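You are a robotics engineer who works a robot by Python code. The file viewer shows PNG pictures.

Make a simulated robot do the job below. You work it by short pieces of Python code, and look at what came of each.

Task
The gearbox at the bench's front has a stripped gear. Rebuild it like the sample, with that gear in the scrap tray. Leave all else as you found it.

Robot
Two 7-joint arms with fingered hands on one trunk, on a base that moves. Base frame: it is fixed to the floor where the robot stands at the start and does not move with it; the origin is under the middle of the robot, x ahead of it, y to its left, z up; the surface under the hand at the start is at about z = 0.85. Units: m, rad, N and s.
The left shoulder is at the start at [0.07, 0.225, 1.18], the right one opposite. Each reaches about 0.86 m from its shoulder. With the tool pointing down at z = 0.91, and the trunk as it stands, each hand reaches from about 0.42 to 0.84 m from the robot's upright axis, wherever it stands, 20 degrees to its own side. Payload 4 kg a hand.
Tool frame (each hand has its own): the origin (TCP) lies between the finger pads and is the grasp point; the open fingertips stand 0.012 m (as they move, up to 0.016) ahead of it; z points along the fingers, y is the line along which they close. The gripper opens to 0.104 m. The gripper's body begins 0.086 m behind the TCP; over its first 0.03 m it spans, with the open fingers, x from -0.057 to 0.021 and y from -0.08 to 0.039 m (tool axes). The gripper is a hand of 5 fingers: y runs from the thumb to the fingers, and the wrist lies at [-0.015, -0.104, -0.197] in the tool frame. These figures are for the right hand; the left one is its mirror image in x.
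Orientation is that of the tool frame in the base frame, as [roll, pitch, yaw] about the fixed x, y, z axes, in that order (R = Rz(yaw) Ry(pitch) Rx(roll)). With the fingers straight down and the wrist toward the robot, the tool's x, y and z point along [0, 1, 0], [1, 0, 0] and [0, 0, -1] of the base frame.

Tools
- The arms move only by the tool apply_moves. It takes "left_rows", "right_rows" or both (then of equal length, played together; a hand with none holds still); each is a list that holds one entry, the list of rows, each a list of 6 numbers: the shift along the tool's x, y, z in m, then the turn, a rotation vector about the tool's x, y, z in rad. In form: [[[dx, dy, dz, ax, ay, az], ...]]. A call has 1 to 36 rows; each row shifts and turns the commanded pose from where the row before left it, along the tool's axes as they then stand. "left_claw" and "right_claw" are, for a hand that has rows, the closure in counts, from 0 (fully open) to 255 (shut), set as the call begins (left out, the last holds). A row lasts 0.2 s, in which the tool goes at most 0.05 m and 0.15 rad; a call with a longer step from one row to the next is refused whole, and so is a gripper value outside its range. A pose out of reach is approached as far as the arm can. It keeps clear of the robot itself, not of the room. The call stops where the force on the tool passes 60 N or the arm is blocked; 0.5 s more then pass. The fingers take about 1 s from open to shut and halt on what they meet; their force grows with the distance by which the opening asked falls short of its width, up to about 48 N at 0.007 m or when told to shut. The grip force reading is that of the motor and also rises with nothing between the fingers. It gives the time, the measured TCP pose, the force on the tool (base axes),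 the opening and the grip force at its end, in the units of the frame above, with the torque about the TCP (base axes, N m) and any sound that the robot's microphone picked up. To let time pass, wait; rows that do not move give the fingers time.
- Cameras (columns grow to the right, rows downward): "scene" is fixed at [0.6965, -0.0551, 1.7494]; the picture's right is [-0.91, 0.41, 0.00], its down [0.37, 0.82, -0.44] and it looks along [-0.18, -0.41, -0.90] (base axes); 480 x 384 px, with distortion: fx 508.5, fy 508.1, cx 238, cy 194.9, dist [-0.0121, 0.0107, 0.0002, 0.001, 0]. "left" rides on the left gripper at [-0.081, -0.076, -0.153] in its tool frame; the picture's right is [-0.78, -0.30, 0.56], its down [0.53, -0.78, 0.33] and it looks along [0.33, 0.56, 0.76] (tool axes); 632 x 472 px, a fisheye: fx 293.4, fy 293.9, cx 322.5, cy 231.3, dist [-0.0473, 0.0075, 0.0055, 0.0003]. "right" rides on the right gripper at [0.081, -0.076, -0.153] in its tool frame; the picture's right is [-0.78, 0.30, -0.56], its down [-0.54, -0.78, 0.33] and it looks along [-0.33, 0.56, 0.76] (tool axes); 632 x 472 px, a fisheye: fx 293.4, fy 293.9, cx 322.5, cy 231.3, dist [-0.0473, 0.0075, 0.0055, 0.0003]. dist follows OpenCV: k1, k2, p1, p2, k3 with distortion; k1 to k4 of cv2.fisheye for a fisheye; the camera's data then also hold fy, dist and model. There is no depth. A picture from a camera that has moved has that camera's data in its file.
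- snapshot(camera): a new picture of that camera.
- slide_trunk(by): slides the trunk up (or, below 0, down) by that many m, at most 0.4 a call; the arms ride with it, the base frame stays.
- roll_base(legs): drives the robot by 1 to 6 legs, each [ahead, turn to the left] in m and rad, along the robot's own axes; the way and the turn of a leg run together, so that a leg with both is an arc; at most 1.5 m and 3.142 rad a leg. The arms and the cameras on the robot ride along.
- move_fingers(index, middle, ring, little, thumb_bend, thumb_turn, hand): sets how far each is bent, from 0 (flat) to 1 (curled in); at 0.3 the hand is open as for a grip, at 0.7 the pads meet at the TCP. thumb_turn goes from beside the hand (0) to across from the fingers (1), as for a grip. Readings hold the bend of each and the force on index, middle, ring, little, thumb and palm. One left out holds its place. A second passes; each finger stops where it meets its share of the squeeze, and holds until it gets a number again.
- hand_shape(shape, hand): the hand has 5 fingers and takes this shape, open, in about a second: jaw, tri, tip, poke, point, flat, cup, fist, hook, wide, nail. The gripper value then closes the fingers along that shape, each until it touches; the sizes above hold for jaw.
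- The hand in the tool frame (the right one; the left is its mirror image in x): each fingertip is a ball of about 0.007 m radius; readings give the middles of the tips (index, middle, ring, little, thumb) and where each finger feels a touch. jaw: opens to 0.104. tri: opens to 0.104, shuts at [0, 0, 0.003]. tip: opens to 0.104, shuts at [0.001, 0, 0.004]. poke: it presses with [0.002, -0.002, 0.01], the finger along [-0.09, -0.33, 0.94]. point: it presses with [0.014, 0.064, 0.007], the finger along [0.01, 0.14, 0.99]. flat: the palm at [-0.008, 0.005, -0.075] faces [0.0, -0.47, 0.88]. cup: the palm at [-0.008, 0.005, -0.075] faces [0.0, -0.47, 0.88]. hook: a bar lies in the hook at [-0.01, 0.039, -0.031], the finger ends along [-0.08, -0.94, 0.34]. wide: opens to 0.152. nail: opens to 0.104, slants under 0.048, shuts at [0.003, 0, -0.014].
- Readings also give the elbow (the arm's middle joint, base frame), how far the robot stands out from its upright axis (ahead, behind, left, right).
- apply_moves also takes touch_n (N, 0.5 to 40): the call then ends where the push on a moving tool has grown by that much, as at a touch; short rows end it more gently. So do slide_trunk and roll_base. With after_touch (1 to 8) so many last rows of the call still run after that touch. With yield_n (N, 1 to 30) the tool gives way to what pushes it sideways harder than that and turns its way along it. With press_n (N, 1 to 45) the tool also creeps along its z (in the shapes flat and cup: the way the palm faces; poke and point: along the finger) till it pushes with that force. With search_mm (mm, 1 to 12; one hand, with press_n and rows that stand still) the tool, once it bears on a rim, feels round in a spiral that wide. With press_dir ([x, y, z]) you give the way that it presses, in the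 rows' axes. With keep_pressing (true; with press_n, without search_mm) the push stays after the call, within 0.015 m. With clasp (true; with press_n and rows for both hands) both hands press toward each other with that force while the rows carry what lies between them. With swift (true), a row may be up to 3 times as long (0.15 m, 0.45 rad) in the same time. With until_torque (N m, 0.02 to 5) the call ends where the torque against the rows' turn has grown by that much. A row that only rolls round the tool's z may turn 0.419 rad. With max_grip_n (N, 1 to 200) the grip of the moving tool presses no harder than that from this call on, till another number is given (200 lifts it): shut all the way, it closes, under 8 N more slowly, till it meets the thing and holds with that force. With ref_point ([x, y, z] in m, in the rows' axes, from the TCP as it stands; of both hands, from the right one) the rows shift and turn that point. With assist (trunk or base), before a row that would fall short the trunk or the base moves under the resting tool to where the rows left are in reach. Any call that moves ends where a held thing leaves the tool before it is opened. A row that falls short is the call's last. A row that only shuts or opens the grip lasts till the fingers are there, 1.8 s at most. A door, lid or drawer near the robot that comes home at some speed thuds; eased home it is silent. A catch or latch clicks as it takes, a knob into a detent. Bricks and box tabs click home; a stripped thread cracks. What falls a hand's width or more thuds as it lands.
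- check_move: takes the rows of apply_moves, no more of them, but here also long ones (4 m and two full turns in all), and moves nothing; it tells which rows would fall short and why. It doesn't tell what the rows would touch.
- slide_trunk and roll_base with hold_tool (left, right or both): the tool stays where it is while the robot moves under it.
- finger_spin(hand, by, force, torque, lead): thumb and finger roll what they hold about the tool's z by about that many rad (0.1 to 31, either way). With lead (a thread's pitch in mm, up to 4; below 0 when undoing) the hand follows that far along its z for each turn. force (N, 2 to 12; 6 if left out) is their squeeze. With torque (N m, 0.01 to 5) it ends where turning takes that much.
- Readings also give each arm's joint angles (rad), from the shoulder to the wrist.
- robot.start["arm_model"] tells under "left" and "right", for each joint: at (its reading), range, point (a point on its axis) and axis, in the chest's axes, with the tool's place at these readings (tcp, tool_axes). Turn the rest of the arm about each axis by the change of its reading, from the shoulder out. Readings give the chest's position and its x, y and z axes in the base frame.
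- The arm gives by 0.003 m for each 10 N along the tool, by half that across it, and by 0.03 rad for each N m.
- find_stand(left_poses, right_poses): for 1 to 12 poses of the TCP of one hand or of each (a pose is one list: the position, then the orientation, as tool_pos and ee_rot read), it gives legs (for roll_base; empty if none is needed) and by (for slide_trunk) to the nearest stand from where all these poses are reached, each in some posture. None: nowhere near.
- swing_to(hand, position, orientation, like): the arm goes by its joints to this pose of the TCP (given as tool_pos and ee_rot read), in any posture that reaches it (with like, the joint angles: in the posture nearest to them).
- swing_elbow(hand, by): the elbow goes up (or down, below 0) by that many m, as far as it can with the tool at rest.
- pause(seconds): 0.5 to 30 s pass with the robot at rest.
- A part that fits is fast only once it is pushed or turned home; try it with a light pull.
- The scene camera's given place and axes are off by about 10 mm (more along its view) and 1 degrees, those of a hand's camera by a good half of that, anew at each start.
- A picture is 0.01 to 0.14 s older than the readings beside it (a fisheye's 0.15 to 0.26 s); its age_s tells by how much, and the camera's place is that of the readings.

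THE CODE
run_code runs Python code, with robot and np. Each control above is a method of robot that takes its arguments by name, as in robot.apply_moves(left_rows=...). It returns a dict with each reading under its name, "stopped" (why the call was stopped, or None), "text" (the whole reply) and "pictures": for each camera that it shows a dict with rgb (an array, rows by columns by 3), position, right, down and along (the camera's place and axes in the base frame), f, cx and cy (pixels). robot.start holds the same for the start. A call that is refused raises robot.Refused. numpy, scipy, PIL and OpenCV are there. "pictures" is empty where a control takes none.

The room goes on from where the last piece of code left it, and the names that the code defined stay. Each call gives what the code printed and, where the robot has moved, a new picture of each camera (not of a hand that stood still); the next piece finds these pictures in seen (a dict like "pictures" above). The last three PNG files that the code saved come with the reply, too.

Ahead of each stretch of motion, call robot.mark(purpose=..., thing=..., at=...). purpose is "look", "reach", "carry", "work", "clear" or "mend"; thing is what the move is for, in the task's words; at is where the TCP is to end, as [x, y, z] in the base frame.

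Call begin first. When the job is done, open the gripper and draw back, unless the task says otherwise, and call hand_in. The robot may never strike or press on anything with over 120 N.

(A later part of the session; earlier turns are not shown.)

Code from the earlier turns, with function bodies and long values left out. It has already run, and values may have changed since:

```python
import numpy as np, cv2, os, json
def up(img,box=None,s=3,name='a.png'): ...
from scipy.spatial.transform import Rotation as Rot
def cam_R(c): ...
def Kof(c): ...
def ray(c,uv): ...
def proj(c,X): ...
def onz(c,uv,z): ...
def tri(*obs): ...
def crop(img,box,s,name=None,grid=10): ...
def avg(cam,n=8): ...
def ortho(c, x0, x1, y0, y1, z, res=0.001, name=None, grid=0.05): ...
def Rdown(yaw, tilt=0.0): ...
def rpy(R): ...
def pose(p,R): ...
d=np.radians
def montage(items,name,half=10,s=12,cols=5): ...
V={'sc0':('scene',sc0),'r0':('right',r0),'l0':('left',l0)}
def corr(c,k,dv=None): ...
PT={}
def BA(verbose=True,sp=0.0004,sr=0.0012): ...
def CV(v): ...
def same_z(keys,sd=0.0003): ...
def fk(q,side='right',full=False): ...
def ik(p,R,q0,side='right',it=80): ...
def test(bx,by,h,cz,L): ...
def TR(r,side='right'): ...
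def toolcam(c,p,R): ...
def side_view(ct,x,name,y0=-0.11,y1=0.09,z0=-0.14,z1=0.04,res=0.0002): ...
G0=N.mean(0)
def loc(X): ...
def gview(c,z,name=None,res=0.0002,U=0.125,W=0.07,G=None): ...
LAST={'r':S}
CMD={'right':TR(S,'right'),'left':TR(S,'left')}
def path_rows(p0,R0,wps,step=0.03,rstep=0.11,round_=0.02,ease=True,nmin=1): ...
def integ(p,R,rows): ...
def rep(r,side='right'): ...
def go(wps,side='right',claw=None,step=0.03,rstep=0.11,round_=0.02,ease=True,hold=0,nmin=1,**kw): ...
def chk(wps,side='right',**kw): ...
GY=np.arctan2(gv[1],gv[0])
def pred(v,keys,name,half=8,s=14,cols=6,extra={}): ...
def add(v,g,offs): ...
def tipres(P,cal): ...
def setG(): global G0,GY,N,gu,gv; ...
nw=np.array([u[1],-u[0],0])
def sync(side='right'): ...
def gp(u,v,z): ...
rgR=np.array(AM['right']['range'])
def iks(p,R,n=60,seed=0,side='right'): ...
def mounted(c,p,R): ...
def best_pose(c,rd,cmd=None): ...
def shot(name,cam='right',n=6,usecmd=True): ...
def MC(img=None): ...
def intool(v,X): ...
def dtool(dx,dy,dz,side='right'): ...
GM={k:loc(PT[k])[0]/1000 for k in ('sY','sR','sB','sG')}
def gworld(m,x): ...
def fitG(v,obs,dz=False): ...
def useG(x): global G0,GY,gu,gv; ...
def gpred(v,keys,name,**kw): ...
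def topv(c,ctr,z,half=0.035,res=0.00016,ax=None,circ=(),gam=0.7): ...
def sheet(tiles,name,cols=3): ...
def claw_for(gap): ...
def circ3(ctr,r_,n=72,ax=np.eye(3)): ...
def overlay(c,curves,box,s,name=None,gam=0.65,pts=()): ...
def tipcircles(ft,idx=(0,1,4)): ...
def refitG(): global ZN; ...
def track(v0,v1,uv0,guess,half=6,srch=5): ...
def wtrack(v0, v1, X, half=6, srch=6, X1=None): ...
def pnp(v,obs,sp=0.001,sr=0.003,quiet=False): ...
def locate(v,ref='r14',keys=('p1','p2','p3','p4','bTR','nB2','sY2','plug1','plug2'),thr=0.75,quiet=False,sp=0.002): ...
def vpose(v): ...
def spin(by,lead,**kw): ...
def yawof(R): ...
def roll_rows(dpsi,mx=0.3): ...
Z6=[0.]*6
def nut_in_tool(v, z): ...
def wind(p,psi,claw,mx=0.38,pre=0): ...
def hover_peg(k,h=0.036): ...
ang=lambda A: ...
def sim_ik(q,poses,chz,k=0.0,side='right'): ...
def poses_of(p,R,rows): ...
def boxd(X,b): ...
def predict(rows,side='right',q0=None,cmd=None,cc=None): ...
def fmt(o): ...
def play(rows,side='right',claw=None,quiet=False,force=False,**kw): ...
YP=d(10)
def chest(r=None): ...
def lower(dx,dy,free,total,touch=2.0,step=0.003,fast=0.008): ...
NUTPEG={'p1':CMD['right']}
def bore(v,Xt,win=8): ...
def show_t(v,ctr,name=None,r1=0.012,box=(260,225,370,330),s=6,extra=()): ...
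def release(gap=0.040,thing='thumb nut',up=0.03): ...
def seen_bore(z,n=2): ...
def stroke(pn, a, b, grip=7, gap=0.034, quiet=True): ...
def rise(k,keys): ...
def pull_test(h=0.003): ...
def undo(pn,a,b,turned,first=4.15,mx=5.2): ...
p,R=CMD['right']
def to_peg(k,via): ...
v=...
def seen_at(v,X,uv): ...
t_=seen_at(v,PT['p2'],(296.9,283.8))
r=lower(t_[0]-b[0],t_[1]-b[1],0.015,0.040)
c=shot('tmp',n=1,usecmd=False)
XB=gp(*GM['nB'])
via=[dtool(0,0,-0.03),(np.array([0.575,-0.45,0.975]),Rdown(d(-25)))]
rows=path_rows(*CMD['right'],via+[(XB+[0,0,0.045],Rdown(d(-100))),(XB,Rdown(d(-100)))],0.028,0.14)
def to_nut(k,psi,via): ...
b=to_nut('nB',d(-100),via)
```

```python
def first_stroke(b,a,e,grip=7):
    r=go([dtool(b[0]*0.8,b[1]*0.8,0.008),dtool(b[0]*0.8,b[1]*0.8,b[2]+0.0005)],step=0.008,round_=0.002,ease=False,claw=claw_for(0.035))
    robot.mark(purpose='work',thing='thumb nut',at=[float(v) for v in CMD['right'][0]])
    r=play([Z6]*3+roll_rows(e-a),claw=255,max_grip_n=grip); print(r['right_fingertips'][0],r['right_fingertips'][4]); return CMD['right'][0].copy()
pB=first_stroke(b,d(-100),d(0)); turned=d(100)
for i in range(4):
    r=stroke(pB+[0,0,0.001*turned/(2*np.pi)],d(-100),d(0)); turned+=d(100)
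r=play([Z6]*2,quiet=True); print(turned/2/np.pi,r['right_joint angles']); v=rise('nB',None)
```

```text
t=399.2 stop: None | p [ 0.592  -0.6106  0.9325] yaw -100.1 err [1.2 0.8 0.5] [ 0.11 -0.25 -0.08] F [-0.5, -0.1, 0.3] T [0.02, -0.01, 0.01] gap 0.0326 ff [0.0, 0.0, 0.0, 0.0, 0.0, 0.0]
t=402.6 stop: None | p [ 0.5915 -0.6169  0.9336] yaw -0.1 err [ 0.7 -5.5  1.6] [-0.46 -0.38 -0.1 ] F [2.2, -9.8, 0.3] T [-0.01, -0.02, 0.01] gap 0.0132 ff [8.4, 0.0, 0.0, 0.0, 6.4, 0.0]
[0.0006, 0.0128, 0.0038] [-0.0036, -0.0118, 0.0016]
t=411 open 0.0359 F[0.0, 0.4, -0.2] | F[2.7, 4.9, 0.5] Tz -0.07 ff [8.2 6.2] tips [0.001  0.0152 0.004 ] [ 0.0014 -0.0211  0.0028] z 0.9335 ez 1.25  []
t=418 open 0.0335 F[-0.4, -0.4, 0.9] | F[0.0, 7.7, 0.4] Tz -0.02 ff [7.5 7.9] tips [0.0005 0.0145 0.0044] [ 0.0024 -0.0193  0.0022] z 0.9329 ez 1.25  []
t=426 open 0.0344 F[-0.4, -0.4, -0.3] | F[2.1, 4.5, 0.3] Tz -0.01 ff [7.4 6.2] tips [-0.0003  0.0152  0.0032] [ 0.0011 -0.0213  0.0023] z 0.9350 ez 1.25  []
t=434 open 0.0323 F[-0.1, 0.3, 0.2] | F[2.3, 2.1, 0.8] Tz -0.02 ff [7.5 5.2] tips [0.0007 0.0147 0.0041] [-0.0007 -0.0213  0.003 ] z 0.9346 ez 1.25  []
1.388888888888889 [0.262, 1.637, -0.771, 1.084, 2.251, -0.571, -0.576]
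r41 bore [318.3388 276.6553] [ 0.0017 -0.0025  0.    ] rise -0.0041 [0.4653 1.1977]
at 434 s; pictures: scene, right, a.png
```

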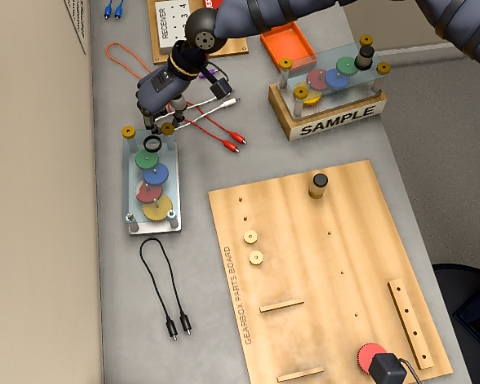

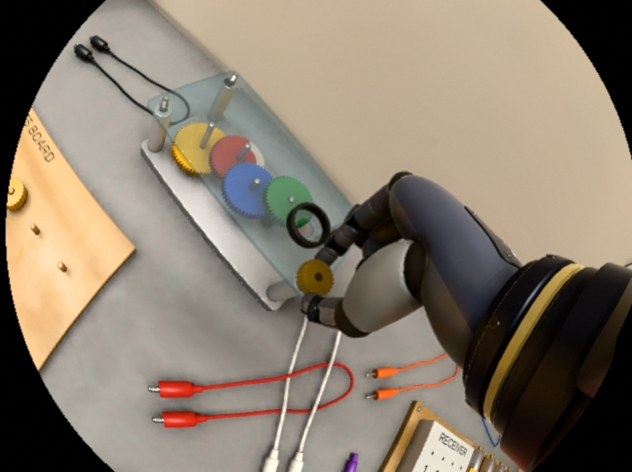

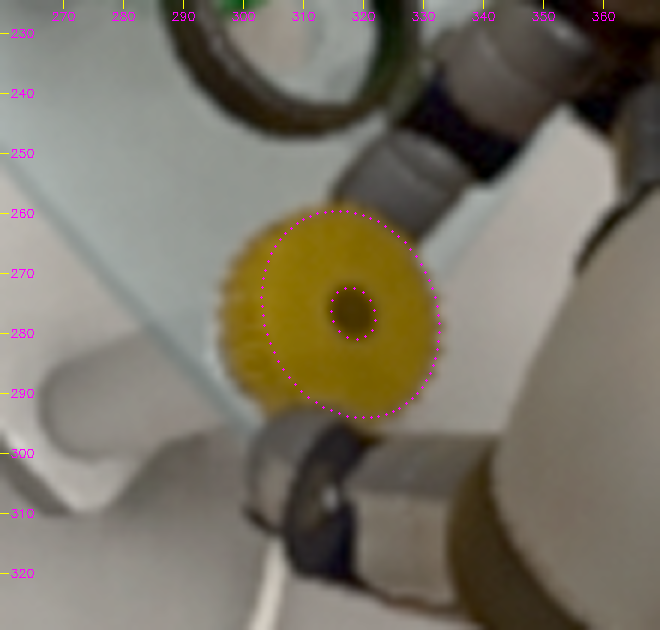

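```python
def scene_fit(ref=None,keys=('nA','sY','sR','sB','sG'),name=None):
    v='sc%d'%len(V); shot(v,'scene',4); ob={}
    for k in keys:
        X=gp(*GM[k]); X0=PT[k]
        u,m=wtrack('sc0',v,X0,half=3 if k[0]=='s' else 5,srch=4,X1=X)
        if m>0.8: ob[k]=u
    print(list(ob)); x=fitG(v,ob)
    if name: crop(V[v][1]['rgb'],(105,110,195,245),6,name)
    return x
print('before',G0,np.degrees(GY))
x=scene_fit(name='b.png')
g=gpred(v,['sY','sR','sB','sG'],'a.png'); print(g)
```

```text
before [ 0.6557 -0.5404  0.9326] -18.20312732806569
['nA', 'sY', 'sR', 'sB', 'sG']
sc42 [ 0.6553 -0.5388] -19.203809376611037 [] res [ 0.2  0.2  0.1  0.  -0.1 -0.3 -0.1 -0.  -0.2  0.1]
{'sY': (np.float64(212.9), np.float64(125.4)), 'sR': (np.float64(249.3), np.float64(145.9)), 'sB': (np.float64(259.9), np.float64(181.5)), 'sG': (np.float64(294.4), np.float64(198.9))}
at 434 s; pictures: b.png, a.png
```

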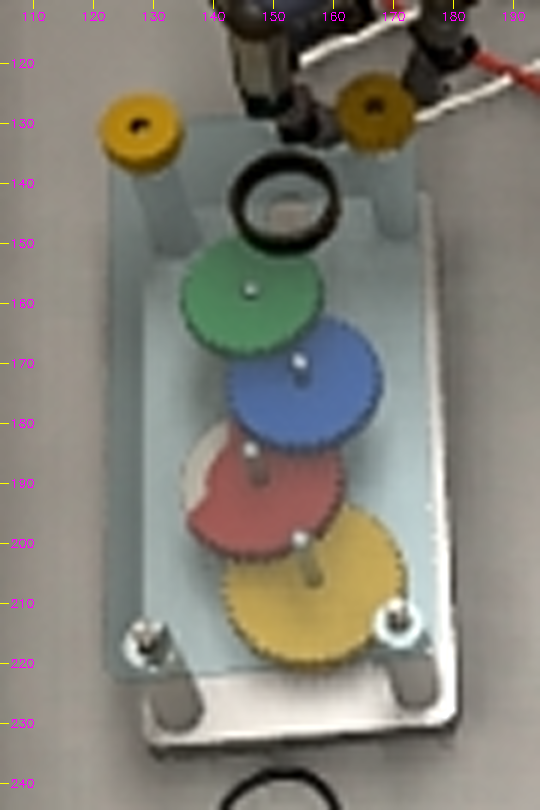

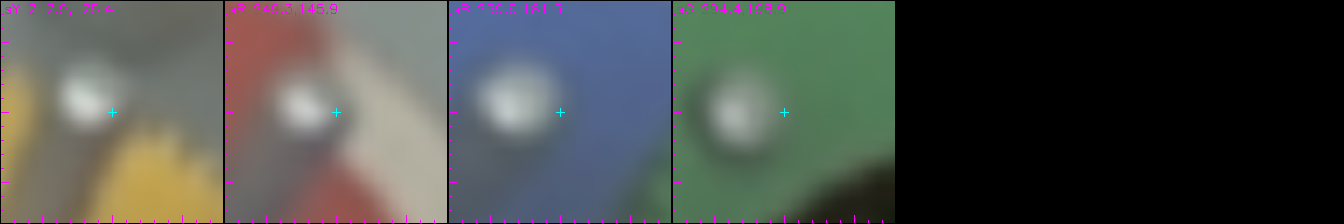

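```python
xh=fitG(v,{'sY':(212.9-1.6,125.4-.9),'sR':(249.3-2.3,145.9-.4),'sB':(259.9-2.9,181.5-1),'sG':(294.4-3,198.9)})
useG(x); print(gp(*GM['nB']),pB)
pB=pB+np.array([-0.0015,0.0028,-0.0005])
turned,free=undo(pB,d(-100),d(-5),turned-d(50),first=4.1)
v=rise('nB',None)
```

```text
r41 [ 0.6546 -0.5383] -19.23869323811383 [] res [-0.2 -0.3  0.2 -0.3 -0.   0.4  0.1  0. ]
[ 0.5904 -0.6094  0.9326] [ 0.5908 -0.6114  0.932 ]
t=440 open 0.0341 F[-0.3, -0.2, -0.4] | F[2.1, 1.2, -0.2] Tz 0.00 ff [7.6 6.1] tips [0.0006 0.0169 0.0039] [ 0.0008 -0.0183  0.0026] z 0.9345 ez 1.26  []
t=447 open 0.0361 F[0.0, 0.2, -0.3] | F[1.7, -0.1, 0.6] Tz -0.05 ff [6.8 5.2] tips [0.0005 0.0177 0.0039] [ 0.0007 -0.0194  0.0019] z 0.9330 ez 1.26  []
t=453 open 0.0345 F[0.1, 0.1, 1.0] | F[1.2, -0.7, 1.5] Tz -0.04 ff [7.8 6.5] tips [0.0008 0.0159 0.0037] [ 0.0003 -0.0183  0.003 ] z 0.9347 ez 1.26  []
t=460 open 0.0357 F[-0.6, -0.5, -0.4] | F[0.3, 2.2, -1.0] Tz -0.05 ff [6.  6.1] tips [0.     0.0175 0.0045] [ 0.0004 -0.0197  0.0034] z 0.9355 ez 1.26  []
t=467 open 0.0330 F[-0.2, -0.5, -0.2] | F[2.1, 1.7, 0.5] Tz -0.01 ff [8.2 5.9] tips [-0.0001  0.0172  0.0034] [ 0.0013 -0.0191  0.0029] z 0.9360 ez 1.26  []
t=475 open 0.0337 F[0.4, 0.3, -0.4] | F[2.3, 1.7, 1.0] Tz -0.05 ff [8.3 6.4] tips [-0.0004  0.0183  0.0035] [ 0.0003 -0.0173  0.0029] z 0.9350 ez 1.26  []
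t=481 open 0.0315 F[0.5, 0.2, -0.3] | F[2.5, -0.8, 0.8] Tz -0.01 ff [8.3 5.8] tips [0.0005 0.0174 0.0056] [-0.0001 -0.0193  0.0035] z 0.9364 ez 1.26  []
t=487 open 0.0355 F[0.1, -0.9, 0.2] | F[1.0, -1.1, 0.5] Tz -0.01 ff [7.  5.5] tips [0.0002 0.0174 0.0043] [ 0.001  -0.0179  0.003 ] z 0.9363 ez 1.26  []
t=493 open 0.0338 F[-0.9, -0.3, 0.5] | F[1.5, 0.0, 0.9] Tz -0.01 ff [7.1 6.1] tips [0.0008 0.0177 0.0036] [ 0.0007 -0.0189  0.0035] z 0.9362 ez 1.26  []
t=500 open 0.0342 F[0.3, -0.1, 0.5] | F[1.7, 0.8, -0.3] Tz 0.00 ff [6.8 5.2] tips [-0.0001  0.0166  0.0044] [ 0.0008 -0.0189  0.0033] z 0.9358 ez 1.26  []
t=507 open 0.0329 F[-0.3, -0.4, 1.4] | F[0.5, 1.2, 0.7] Tz -0.01 ff [7.2 6.1] tips [-0.0008  0.017   0.0044] [ 0.001  -0.019   0.0032] z 0.9357 ez 1.26  []
pull [-0.23, 0.85, -3.41] [-0.0008, 0.017, 0.0044] [0.001, -0.019, 0.0032]
t=515 open 0.0350 F[-0.4, -0.8, 0.4] | F[0.3, 1.3, 0.9] Tz 0.02 ff [7.  6.3] tips [0.0004 0.018  0.0039] [ 0.0008 -0.019   0.0028] z 0.9377 ez 1.26  []
pull [1.1, -0.31, -0.67] [0.0004, 0.018, 0.0039] [0.0008, -0.019, 0.0028]
free at 4.416666666666667
r43 bore [321.4938 274.4559] [-0.      0.0002  0.    ] rise 0.0075 [-0.1338 -0.3244]
at 516 s; pictures: scene, right, a.png
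```

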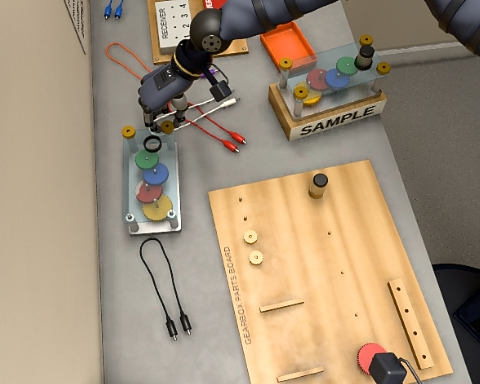

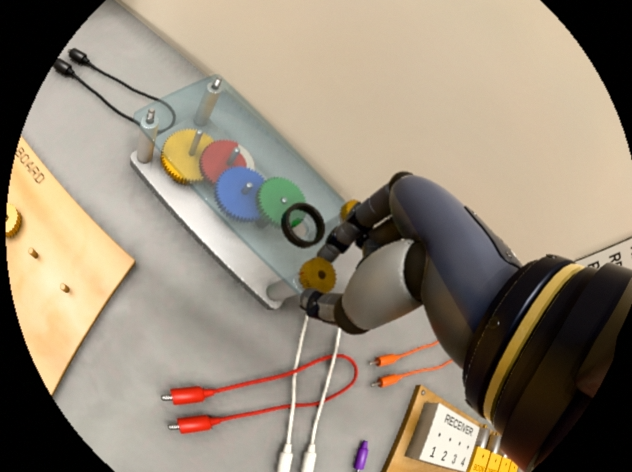

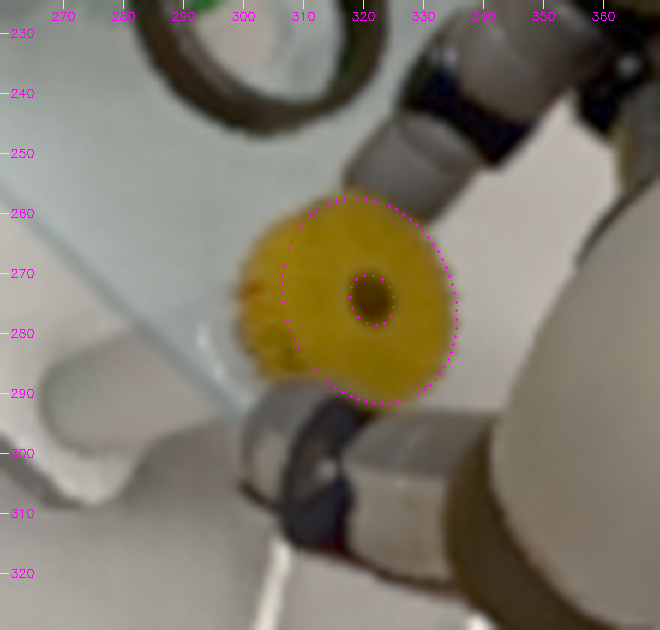

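```python
robot.mark(purpose='carry',thing='thumb nut',at=[float(PT['p3'][0]),float(PT['p3'][1]),0.871])
p,R=CMD['right']; print(LAST['r']['right_joint angles'])
r=go([(p+[0.0005,0,0.003],R),(p+[0.0005,0,0.009],R)],step=0.003,round_=0.0,ease=False,touch_n=3)
if not r['stopped'] and r['right_finger_gap']>0.015:
    via=[dtool(0,0,-0.018),(np.array([0.545,-0.50,0.962]),Rdown(d(5))),hover_peg('p3',0.06)]
    print(fmt(predict(path_rows(*CMD['right'],via+[hover_peg('p3')]))))
    v=to_peg('p3',via)
    g=pred(v,['p3','g2','g3','bTL','bTR'],'a.png'); u,b=bore(v,np.array([0,0,-0.001])); print(b); show_t(v,b,'b.png',s=5)
```

```text
[0.309, 1.679, -0.85, 1.157, 2.168, -0.504, -0.387]
t=517.6 stop: None | p [ 0.5899 -0.6087  0.949 ] yaw -5.1 err [ 0.1 -0.1  1.3] [ 0.21 -0.28 -0.09] F [0.6, 0.6, -0.6] T [0.02, -0.01, -0.01] gap 0.0203 ff [6.1, 0.0, 0.0, 0.0, 6.1, 0.0]
clr 0.068 wall 0.111 err 0.0000 ez 1.27 mg 0.37(j2) dq 0.09 q [-0.52  2.19 -0.6   1.93  2.18  0.28 -0.03]
t=521.3 stop: None | p [ 0.5209 -0.4008  0.9077] yaw 9.6 err [ 1.4 -1.6  1.8] [ 0.23  0.01 -0.42] F [-0.4, 0.2, -0.5] T [0.0, -0.04, 0.02] gap 0.0202 ff [6.1, 0.1, 0.0, 0.0, 6.1, 0.1]
[-0.497, 2.173, -0.604, 1.923, 2.201, 0.262, -0.058] [0.2907, -0.4416, 1.3867]
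[ 0.0002 -0.0008 -0.001 ]
at 521 s; pictures: scene, right, a.png, b.png
```

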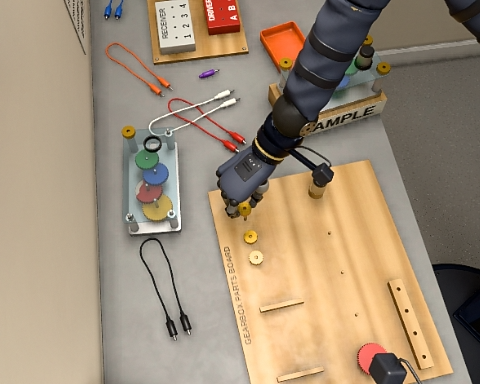

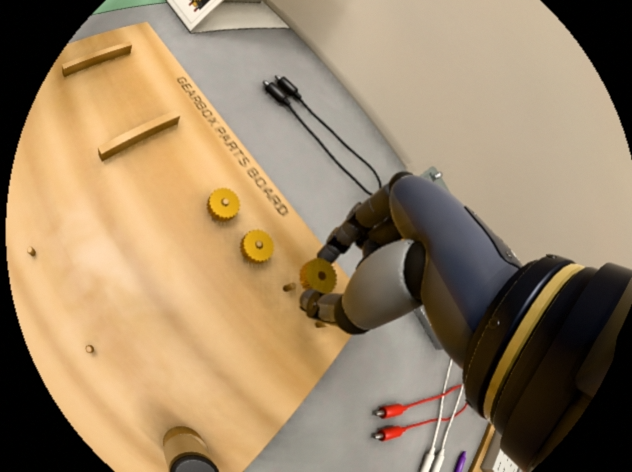

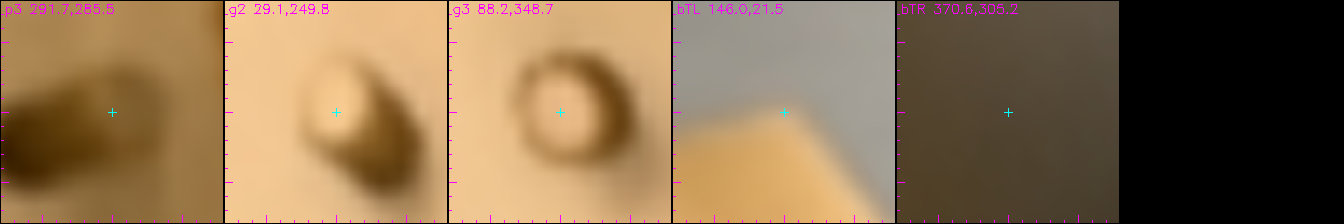

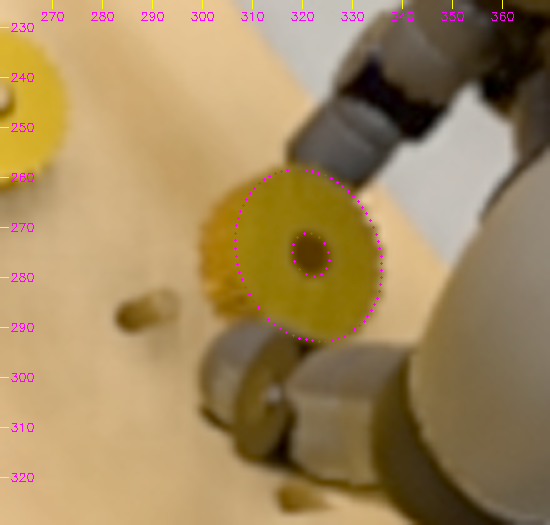

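```python
t_=seen_at(v,PT['p3'],(292.3,285.6)); print(t_,b)
r=lower(t_[0]-b[0],t_[1]-b[1],0.016,0.042)
NUTPEG['p3']=CMD['right']
c=shot('tmp',n=1,usecmd=False); overlay(c,[],(270,235,360,320),4,'b.png')
def swing_check(qa,p,R,q0):
    c0,Rz=chest(); qb,e,mg=ik(Rz.T@(p-c0),Rz.T@R,q0); qa=np.array(qa)
    F=[fk(qa+(qb-qa)*s,full=True) for s in np.linspace(0,1,15)]
    pp=np.array([Rz@f[0]+c0 for f in F]); zz=np.array([f[1][2,2] for f in F]); ez=min((Rz@f[3][3]+c0)[2] for f in F)
    print('qb',np.round(qb,2),'e %.4f mg %.2f'%(e,mg),'min',pp.min(0),'max',pp.max(0),'n %.3f'%(pp@nw).max(),'tilt %.0f'%np.degrees(np.arccos(-zz.max())),'ez %.2f'%ez); return qb
XA=gp(*GM['nA'])
rows=path_rows(*CMD['right'],[dtool(0,0,-0.09)]); qa=predict(rows)['q']; print(qa)
for pt_,ps in [((0.57,-0.50,1.02),-50),((0.58,-0.52,1.01),-75)]:
    qb=swing_check(qa,np.array(pt_),Rdown(d(ps)),[1.1,1.2,-1.1,1.5,0.9,-1.3,1.2])
    rows=path_rows(np.array(pt_),Rdown(d(ps)),[(XA+[0,0,0.045],Rdown(d(-78))),(XA,Rdown(d(-78)))])
    print(fmt(predict(rows,q0=qb,cmd=(np.array(pt_),Rdown(d(ps)))))); print(fmt(predict(rows+roll_rows(d(70),0.1),q0=qb,cmd=(np.array(pt_),Rdown(d(ps))))))
```

```text
[ 0.0016 -0.0012  0.0376] [ 0.0002 -0.0008 -0.001 ]
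t=524.3 stop: stopped in row 12 (right hand): the force on the tool changed by as much as | p [ 0.5174 -0.3977  0.8709] yaw 9.7 err [-1.5  0.1 -0. ] [ 0.1   0.11 -0.31] F [0.4, -0.5, 0.5] T [-0.01, -0.02, -0.02] gap 0.0202 ff [6.8, 0.0, 0.1, 0.1, 6.3, 0.1]
went down 0.0349
[-0.2536  2.2357 -0.7068  1.9925  2.1292  0.1299  0.0064]
qb [ 0.62  1.73 -0.81  1.79  1.01 -1.21  1.43] e 0.0000 mg 0.73 min [ 0.5087 -0.5     0.9609] max [ 0.57  -0.397  1.02 ] n 0.682 tilt 13 ez 1.28
clr 0.088 wall 0.017 err 0.0000 ez 1.15 mg 0.62(j6) dq 0.11 q [ 0.91  1.11 -0.72  0.73  0.61 -1.27  1.24]
clr 0.085 wall 0.017 err 0.0000 ez 1.15 mg 0.58(j4) dq 0.11 q [ 0.71  1.23 -0.52  0.62  1.51 -0.89 -0.45]
qb [ 0.79  1.52 -0.85  1.62  0.89 -1.57  1.67] e 0.0000 mg 0.43 min [ 0.5074 -0.52    0.9539] max [ 0.58   -0.3978  1.01  ] n 0.697 tilt 16 ez 1.23
clr 0.094 wall 0.017 err 0.0000 ez 1.16 mg 0.45(j6) dq 0.10 q [ 0.95  1.13 -0.84  0.73  0.68 -1.25  1.27]
clr 0.090 wall 0.017 err 0.0000 ez 1.16 mg 0.45(j6) dq 0.10 q [ 0.76  1.26 -0.65  0.62  1.59 -0.86 -0.45]
at 524 s; pictures: scene, right, b.png
```

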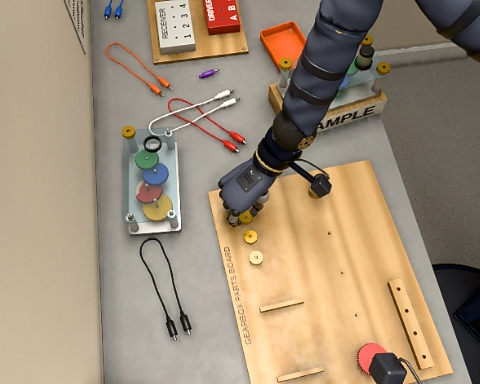

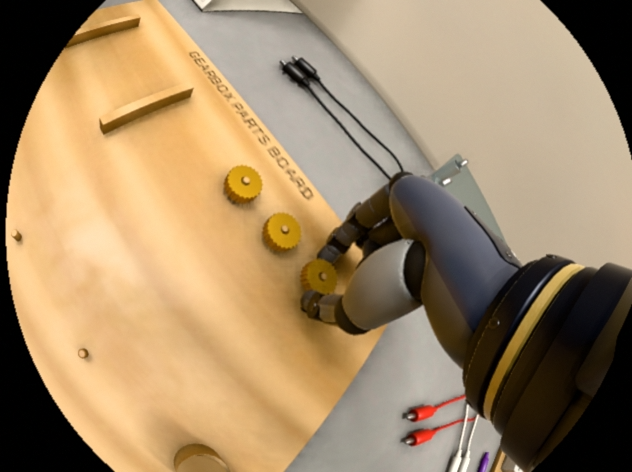

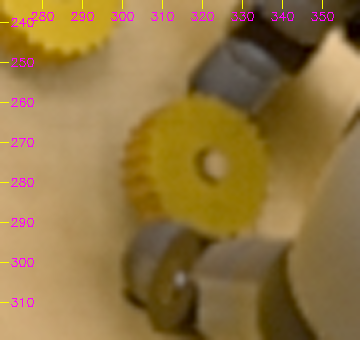

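```python
def ik1(p,R,q0,q1t,it=80):
    q=np.array(q0,float)
    for _ in range(it):
        T,Rt,ax,pt=fk(q,'right',True); e=np.r_[p-T,0.3*Rot.from_matrix(R@Rt.T).as_rotvec(),0.02*(q1t-q[0])]
        J=np.r_[np.cross(ax,T-pt).T,0.3*ax.T,[[0.02,0,0,0,0,0,0]]]
        dq=J.T@np.linalg.solve(J@J.T+1e-7*np.eye(7),e); q=q+dq*min(1,0.2/np.abs(dq).max())
    return q,np.linalg.norm(p-fk(q)[0]),np.minimum(q-rgR[:,0],rgR[:,1]-q).min()
def swing_check(qa,p,R,q0,q1t=1.2):
    c0,Rz=chest(); qb,e,mg=ik1(Rz.T@(p-c0),Rz.T@R,q0,q1t); qa=np.array(qa)
    F=[fk(qa+(qb-qa)*s,full=True) for s in np.linspace(0,1,15)]
    pp=np.array([Rz@f[0]+c0 for f in F]); zz=np.array([f[1][2,2] for f in F]); ez=min((Rz@f[3][3]+c0)[2] for f in F)
    print('qb',np.round(qb,2),'e %.4f mg %.2f'%(e,mg),'min',pp.min(0),'max',pp.max(0),'n %.3f'%(pp@nw).max(),'tilt %.0f'%np.degrees(np.arccos(-zz.max())),'ez %.2f'%ez); return qb,pp
def swing(p,R,qb):
    r=robot.swing_to(hand='right',position=[float(v) for v in p],orientation=[float(v) for v in rpy(R)],like=[float(v) for v in qb]); LAST['r']=r
    CMD['right']=(np.array(p),R); rep(r); print(r['right_joint angles'],r['right_elbow']); return r
pt_=np.array([0.61,-0.55,1.015]); Rs=Rdown(d(-70))
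qb,pp=swing_check(qa,pt_,Rs,[1.1,1.2,-1.1,1.5,0.9,-1.3,1.2],1.2)
rows=path_rows(pt_,Rs,[(XA+[0,0,0.045],Rdown(d(-80))),(XA,Rdown(d(-80)))])
print(fmt(predict(rows,q0=qb,cmd=(pt_,Rs)))); print(fmt(predict(rows+roll_rows(d(78),0.1),q0=qb,cmd=(pt_,Rs))))
if pp[:,2].min()>0.945 and (pp@nw).max()<0.76:
    release(up=0.09); r=go([dtool(0,0,-0.095)])
    robot.mark(purpose='reach',thing='thumb nut',at=[float(v) for v in XA])
    r=swing(pt_,Rs,qb)
    b=to_nut('nA',d(-80),[])
```

```text
qb [ 1.2   1.49 -1.25  1.45  0.9  -1.45  1.5 ] e 0.0000 mg 0.56 min [ 0.516  -0.55    0.9541] max [ 0.61   -0.3978  1.015 ] n 0.734 tilt 13 ez 1.23
clr 0.112 wall 0.014 err 0.0000 ez 1.18 mg 0.57(j6) dq 0.10 q [ 1.15  1.16 -1.26  0.7   0.88 -1.2   1.36]
clr 0.100 wall 0.014 err 0.0000 ez 1.18 mg 0.46(j4) dq 0.10 q [ 0.98  1.26 -1.03  0.5   1.9  -0.86 -0.68]
t=527.8 stop: None | p [ 0.5205 -0.3969  0.9668] yaw 10.0 err [1.6 0.9 0.9] [ 0.13 -0.07 -0.02] F [0.3, 0.0, 0.3] T [0.0, 0.03, 0.02] gap 0.0405 ff [0.0, 0.0, 0.1, 0.1, 0.1, 0.0]
t=531.8 stop: None | p [ 0.6109 -0.549   1.0138] yaw -69.9 err [ 0.9  1.  -1.2] [-0.09 -0.03  0.11] F [0.6, -0.6, -0.4] T [0.02, 0.02, 0.03] gap 0.0405 ff [0.0, 0.0, 0.1, 0.0, 0.0, 0.0]
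[1.089, 1.484, -1.134, 1.45, 0.89, -1.456, 1.496] [0.2545, -0.5031, 1.23]
t=534.4 stop: None | p [ 0.6604 -0.6356  0.9537] yaw -79.9 err [-1.8 -1.2 -0.9] [-0.12  0.15  0.08] F [-0.6, 0.0, -0.3] T [-0.02, 0.03, 0.01] gap 0.0405 ff [0.0, 0.0, 0.0, 0.0, 0.0, 0.0]
[1.155, 1.185, -1.196, 0.745, 0.845, -1.25, 1.335] [0.3311, -0.4547, 1.1895]
r45 pred [ 0.0012 -0.0008  0.0203] seen [ 0.0004 -0.0008  0.0203]
at 534 s; pictures: scene, right, a.png
```

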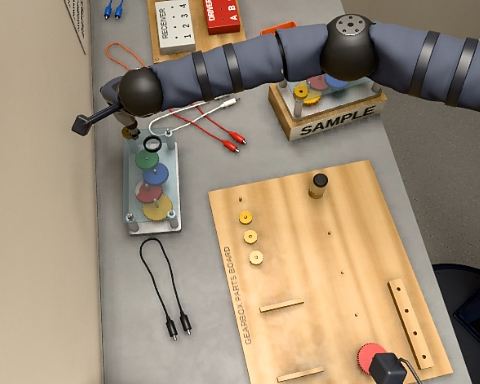

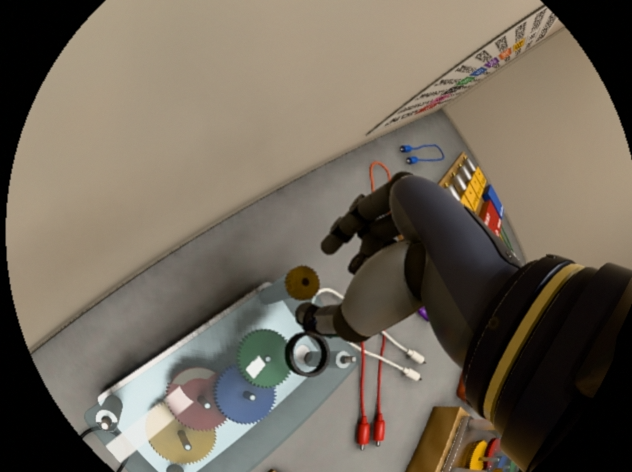

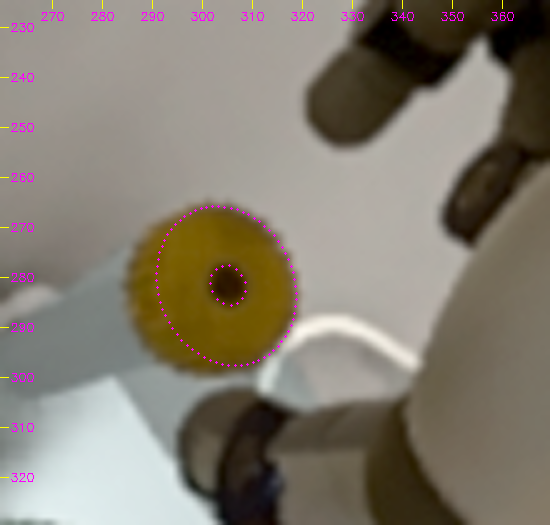

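```python
r=go([dtool(b[0],b[1],0.008),dtool(b[0],b[1],b[2]+0.0012)],step=0.008,round_=0.002,ease=False,claw=claw_for(0.035))
robot.mark(purpose='work',thing='thumb nut',at=[float(v) for v in CMD['right'][0]])
pA=CMD['right'][0].copy()
r=play([Z6]*4+[[0,0,0,0,0,-0.08]],claw=255,max_grip_n=14); print(r['right_fingertips'][0],r['right_fingertips'][4])
for i in range(2):
    r=play([[0,0,0,0,0,-0.1]]); print(r['right_fingertips'][0],r['right_fingertips'][4])
r=play(roll_rows(d(76)-0.28,0.25)); print(r['right_fingertips'][0],r['right_fingertips'][4]); turned=d(70)
```

```text
t=535.4 stop: None | p [ 0.6618 -0.6349  0.9336] yaw -79.9 err [-0.7 -1.3  0.5] [-0.12  0.15  0.08] F [1.1, 0.0, -0.2] T [0.01, 0.02, -0.02] gap 0.0362 ff [0.1, 0.0, 0.1, 0.0, 0.2, 0.0]
t=537.9 stop: None | p [ 0.6613 -0.6348  0.9336] yaw -75.8 err [-1.2 -1.2  0.5] [ 0.    0.36 -0.37] F [-1.8, -1.3, 0.6] T [-0.02, 0.01, -0.02] gap 0.0186 ff [11.3, 0.0, 0.1, 0.0, 10.2, 0.1]
[0.0, 0.0124, 0.0021] [-0.0007, -0.0168, 0.0014]
t=538.6 stop: None | p [ 0.6614 -0.6347  0.9337] yaw -69.8 err [-1.1 -1.1  0.6] [ 0.11 -0.2  -0.15] F [-0.7, -3.5, 0.3] T [-0.04, 0.0, -0.06] gap 0.0182 ff [12.1, 0.0, 0.0, 0.1, 9.7, 0.0]
[0.0, 0.0124, 0.0021] [-0.0007, -0.0168, 0.0014]
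t=539.2 stop: None | p [ 0.6618 -0.6348  0.9337] yaw -64.2 err [-0.7 -1.2  0.6] [-0.11  0.01 -0.26] F [-2.6, -1.7, 0.2] T [-0.02, 0.02, 0.0] gap 0.0181 ff [11.0, 0.1, 0.1, 0.0, 10.7, 0.0]
[0.0, 0.0124, 0.0021] [-0.0007, -0.0168, 0.0014]
t=540.8 stop: None | p [ 0.6631 -0.6335  0.9334] yaw -4.0 err [0.6 0.1 0.3] [ 0.03 -0.32  0.  ] F [1.4, -2.4, 2.2] T [-0.02, 0.0, -0.01] gap 0.0175 ff [5.9, 0.1, 0.0, 0.1, 3.9, 0.0]
[-0.0001, 0.0134, 0.0044] [0.0004, -0.0179, 0.0024]
at 541 s; pictures: scene, right
```

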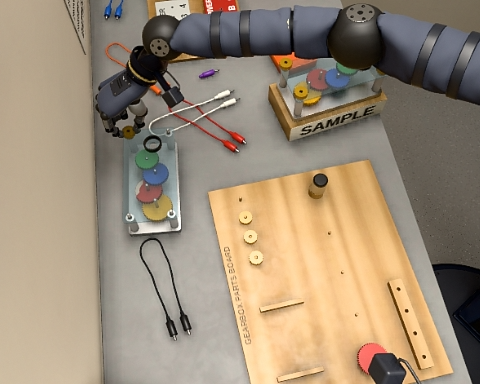

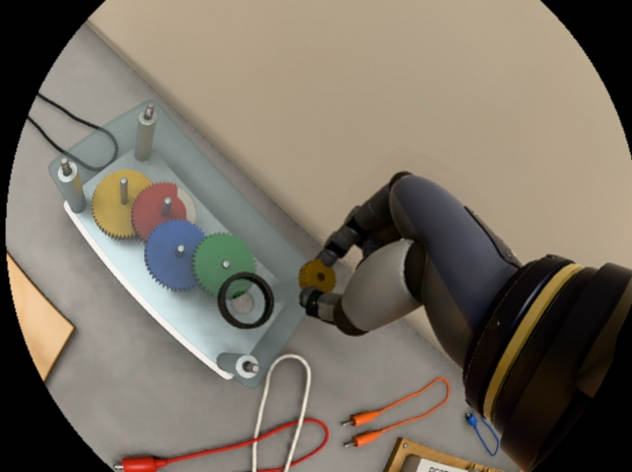

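```python
turned,free=undo(pA+[0.0003,-0.0005,0],d(-80),d(-4),turned,first=4.25)
v=rise('nA',None); print(LAST['r']['right_joint angles'])
```

```text
t=547 open 0.0348 F[0.2, 0.4, 0.4] | F[0.8, 1.5, -0.1] Tz -0.04 ff [7.1 6.1] tips [0.0007 0.0165 0.0045] [ 0.0007 -0.0202  0.0026] z 0.9334 ez 1.18  []
t=552 open 0.0348 F[0.0, -0.1, 0.6] | F[1.6, 0.8, 0.4] Tz -0.02 ff [7.  5.7] tips [0.0002 0.0167 0.0043] [ 0.0004 -0.0185  0.0023] z 0.9335 ez 1.19  []
t=558 open 0.0334 F[-0.1, -0.1, 1.2] | F[1.0, 2.0, -0.3] Tz -0.05 ff [6.7 6.5] tips [0.0008 0.0159 0.0036] [ 0.0009 -0.0197  0.0033] z 0.9337 ez 1.18  []
t=564 open 0.0353 F[0.5, 0.2, -0.1] | F[-1.3, 2.3, 2.2] Tz -0.04 ff [6.7 7.9] tips [0.0014 0.0163 0.0049] [ 0.0008 -0.0199  0.0028] z 0.9348 ez 1.18  []
t=570 open 0.0326 F[-0.3, -0.4, 0.0] | F[0.1, 2.1, 0.4] Tz -0.03 ff [6.6 6.8] tips [0.0012 0.0159 0.0039] [ 0.0011 -0.02    0.0028] z 0.9344 ez 1.19  []
t=576 open 0.0349 F[0.5, 0.4, 0.2] | F[1.5, 1.6, 2.1] Tz -0.04 ff [7.4 5.9] tips [0.0006 0.0158 0.0036] [ 0.0023 -0.0197  0.0031] z 0.9348 ez 1.19  []
t=581 open 0.0308 F[0.1, -0.2, 0.5] | F[0.0, 1.5, 0.6] Tz -0.03 ff [7.7 7.2] tips [-0.0007  0.0167  0.0042] [ 0.0009 -0.0205  0.0028] z 0.9339 ez 1.18  []
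t=587 open 0.0317 F[-0.4, 0.7, 0.0] | F[1.4, 1.8, 0.1] Tz -0.02 ff [7.7 6.5] tips [0.     0.0173 0.0044] [ 0.0008 -0.0183  0.0027] z 0.9353 ez 1.19  []
t=594 open 0.0329 F[0.4, 0.3, 1.6] | F[0.8, 1.6, -0.3] Tz -0.03 ff [7.1 6.3] tips [0.001  0.0161 0.0037] [ 0.0008 -0.0196  0.0032] z 0.9343 ez 1.19  []
t=600 open 0.0334 F[-1.1, 0.1, 0.1] | F[0.0, 2.7, 0.6] Tz -0.02 ff [2.8 2.9] tips [-0.0005  0.0171  0.0039] [ 0.0012 -0.0209  0.0028] z 0.9362 ez 1.19  []
t=606 open 0.0332 F[-0.2, -0.7, 0.4] | F[2.0, -0.4, 0.5] Tz -0.06 ff [7.9 6.1] tips [0.0006 0.0159 0.0042] [ 0.0009 -0.0188  0.0022] z 0.9357 ez 1.19  []
t=612 open 0.0346 F[-0.2, 0.1, -0.2] | F[-0.6, 0.8, 1.0] Tz 0.01 ff [6.2 7.3] tips [0.0016 0.0175 0.0036] [ 0.0022 -0.0194  0.0035] z 0.9356 ez 1.19  []
t=617 open 0.0328 F[-0.1, 0.4, 0.0] | F[1.4, -0.2, 0.7] Tz -0.04 ff [6.6 4.8] tips [0.0009 0.017  0.0029] [ 0.0011 -0.0202  0.0019] z 0.9349 ez 1.19  []
t=623 open 0.0358 F[-0.3, -0.7, -0.3] | F[0.8, 1.7, 0.6] Tz -0.03 ff [7.5 5.3] tips [-0.0004  0.0158  0.0036] [ 0.0004 -0.0201  0.0019] z 0.9368 ez 1.20  []
t=629 open 0.0336 F[0.1, -0.3, -0.5] | F[2.5, 0.1, 0.2] Tz -0.03 ff [7.7 5.2] tips [-0.0003  0.0159  0.004 ] [ 0.0011 -0.0201  0.0029] z 0.9357 ez 1.20  []
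t=635 open 0.0340 F[-0.3, -0.7, 0.1] | F[1.4, 1.3, -1.0] Tz 0.00 ff [6.9 5.6] tips [0.0012 0.0158 0.0033] [ 0.0013 -0.02    0.0028] z 0.9372 ez 1.20  []
t=640 open 0.0340 F[0.8, 0.4, 0.3] | F[2.0, 0.0, 1.4] Tz 0.01 ff [7.4 5.7] tips [-0.0001  0.0158  0.0033] [ 0.0013 -0.0199  0.0029] z 0.9355 ez 1.20  []
t=647 open 0.0365 F[-0.4, -0.6, 0.4] | F[1.8, 0.2, -0.2] Tz -0.01 ff [6.2 5.3] tips [0.0007 0.0171 0.0033] [ 0.0021 -0.0188  0.0029] z 0.9364 ez 1.20  []
t=652 open 0.0360 F[1.2, 0.2, -0.1] | F[1.2, 1.0, 0.4] Tz -0.05 ff [6.6 6. ] tips [-0.0008  0.0172  0.0043] [ 0.001  -0.0191  0.0035] z 0.9369 ez 1.20  []
t=658 open 0.0337 F[0.3, 0.6, 0.3] | F[-0.2, -0.7, -0.3] Tz 0.00 ff [6.2 6.3] tips [0.0012 0.0167 0.0042] [-0.0004 -0.0189  0.0026] z 0.9366 ez 1.20  []
pull [0.34, 0.1, -0.5] [0.0012, 0.0167, 0.0042] [-0.0004, -0.0189, 0.0026]
free at 4.416666666666665
r46 bore [322.0412 275.8833] [-0.0008 -0.0005  0.    ] rise 0.0062 [0.0791 0.1983]
[1.178, 1.307, -1.447, 0.562, 2.112, -0.785, -0.628]
at 660 s; pictures: scene, right, a.png
```

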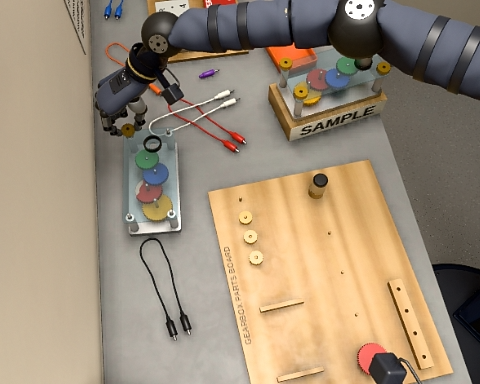

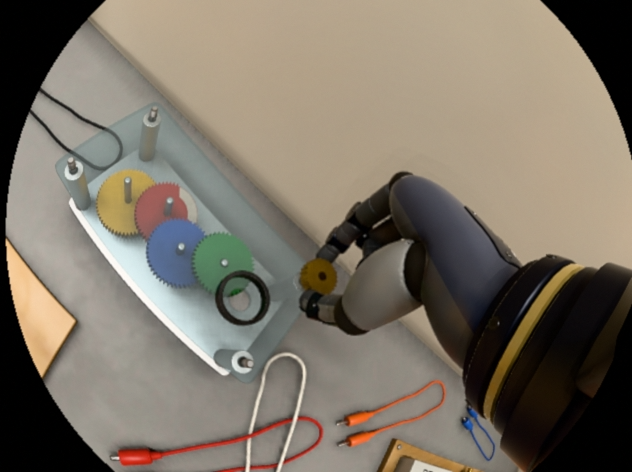

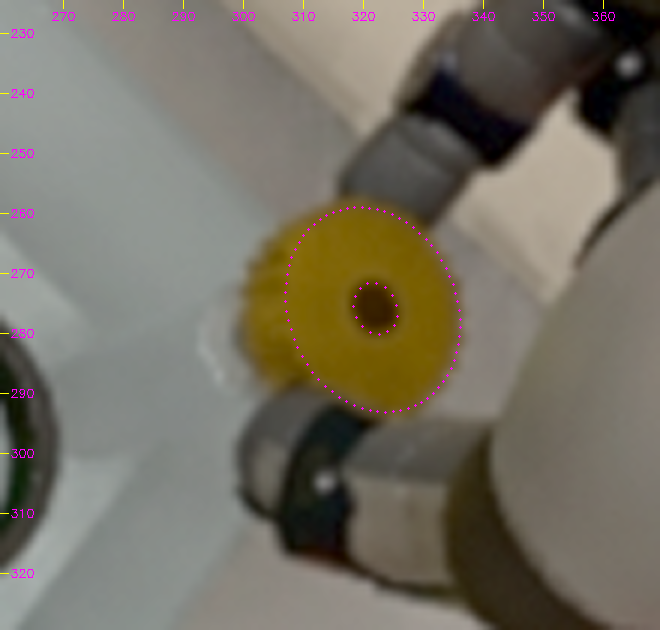

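```python
VA=v
robot.mark(purpose='carry',thing='thumb nut',at=[float(PT['p4'][0]),float(PT['p4'][1]),0.871])
p,R=CMD['right']
r=go([(p+[0.0,0,0.009],R)],step=0.003,round_=0.0,ease=False,touch_n=3)
if not r['stopped'] and r['right_finger_gap']>0.015:
    via=[dtool(0,0,-0.018),(np.array([0.56,-0.52,0.965]),Rdown(d(5))),hover_peg('p4',0.06)]
    print(fmt(predict(path_rows(*CMD['right'],via+[hover_peg('p4')]))))
    v=to_peg('p4',via)
    g=pred(v,['p4','g2','g3','bTL'],'a.png'); u,b=bore(v,np.array([0,0,-0.001])); print(b); show_t(v,b,'b.png',s=5)
    crop(V[VA][1]['rgb'],(40,90,320,390),4,'c.png',20)
```

```text
t=660.8 stop: None | p [ 0.6633 -0.6338  0.949 ] yaw -4.0 err [ 0.5  0.3 -0.3] [ 0.16 -0.16  0.  ] F [0.4, 0.9, -0.6] T [0.0, 0.0, -0.02] gap 0.0223 ff [6.3, 0.0, 0.1, 0.1, 6.2, 0.0]
clr 0.049 wall 0.035 err 0.0000 ez 1.21 mg 0.58(j4) dq 0.08 q [ 1.08  1.83 -1.65  1.85  1.35 -0.37  0.26]
t=664.5 stop: None | p [ 0.5108 -0.4399  0.9063] yaw 10.0 err [-0.2  0.5  0.5] [-0.1   0.25 -0.02] F [-0.3, -0.1, -0.4] T [-0.02, 0.03, 0.01] gap 0.0228 ff [6.4, 0.0, 0.0, 0.0, 6.3, 0.0]
[1.168, 1.829, -1.714, 1.847, 1.347, -0.396, 0.25] [0.1502, -0.5267, 1.2653]
[-0.0006 -0.0002 -0.001 ]
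at 665 s; pictures: scene, right, a.png, b.png, c.png
```

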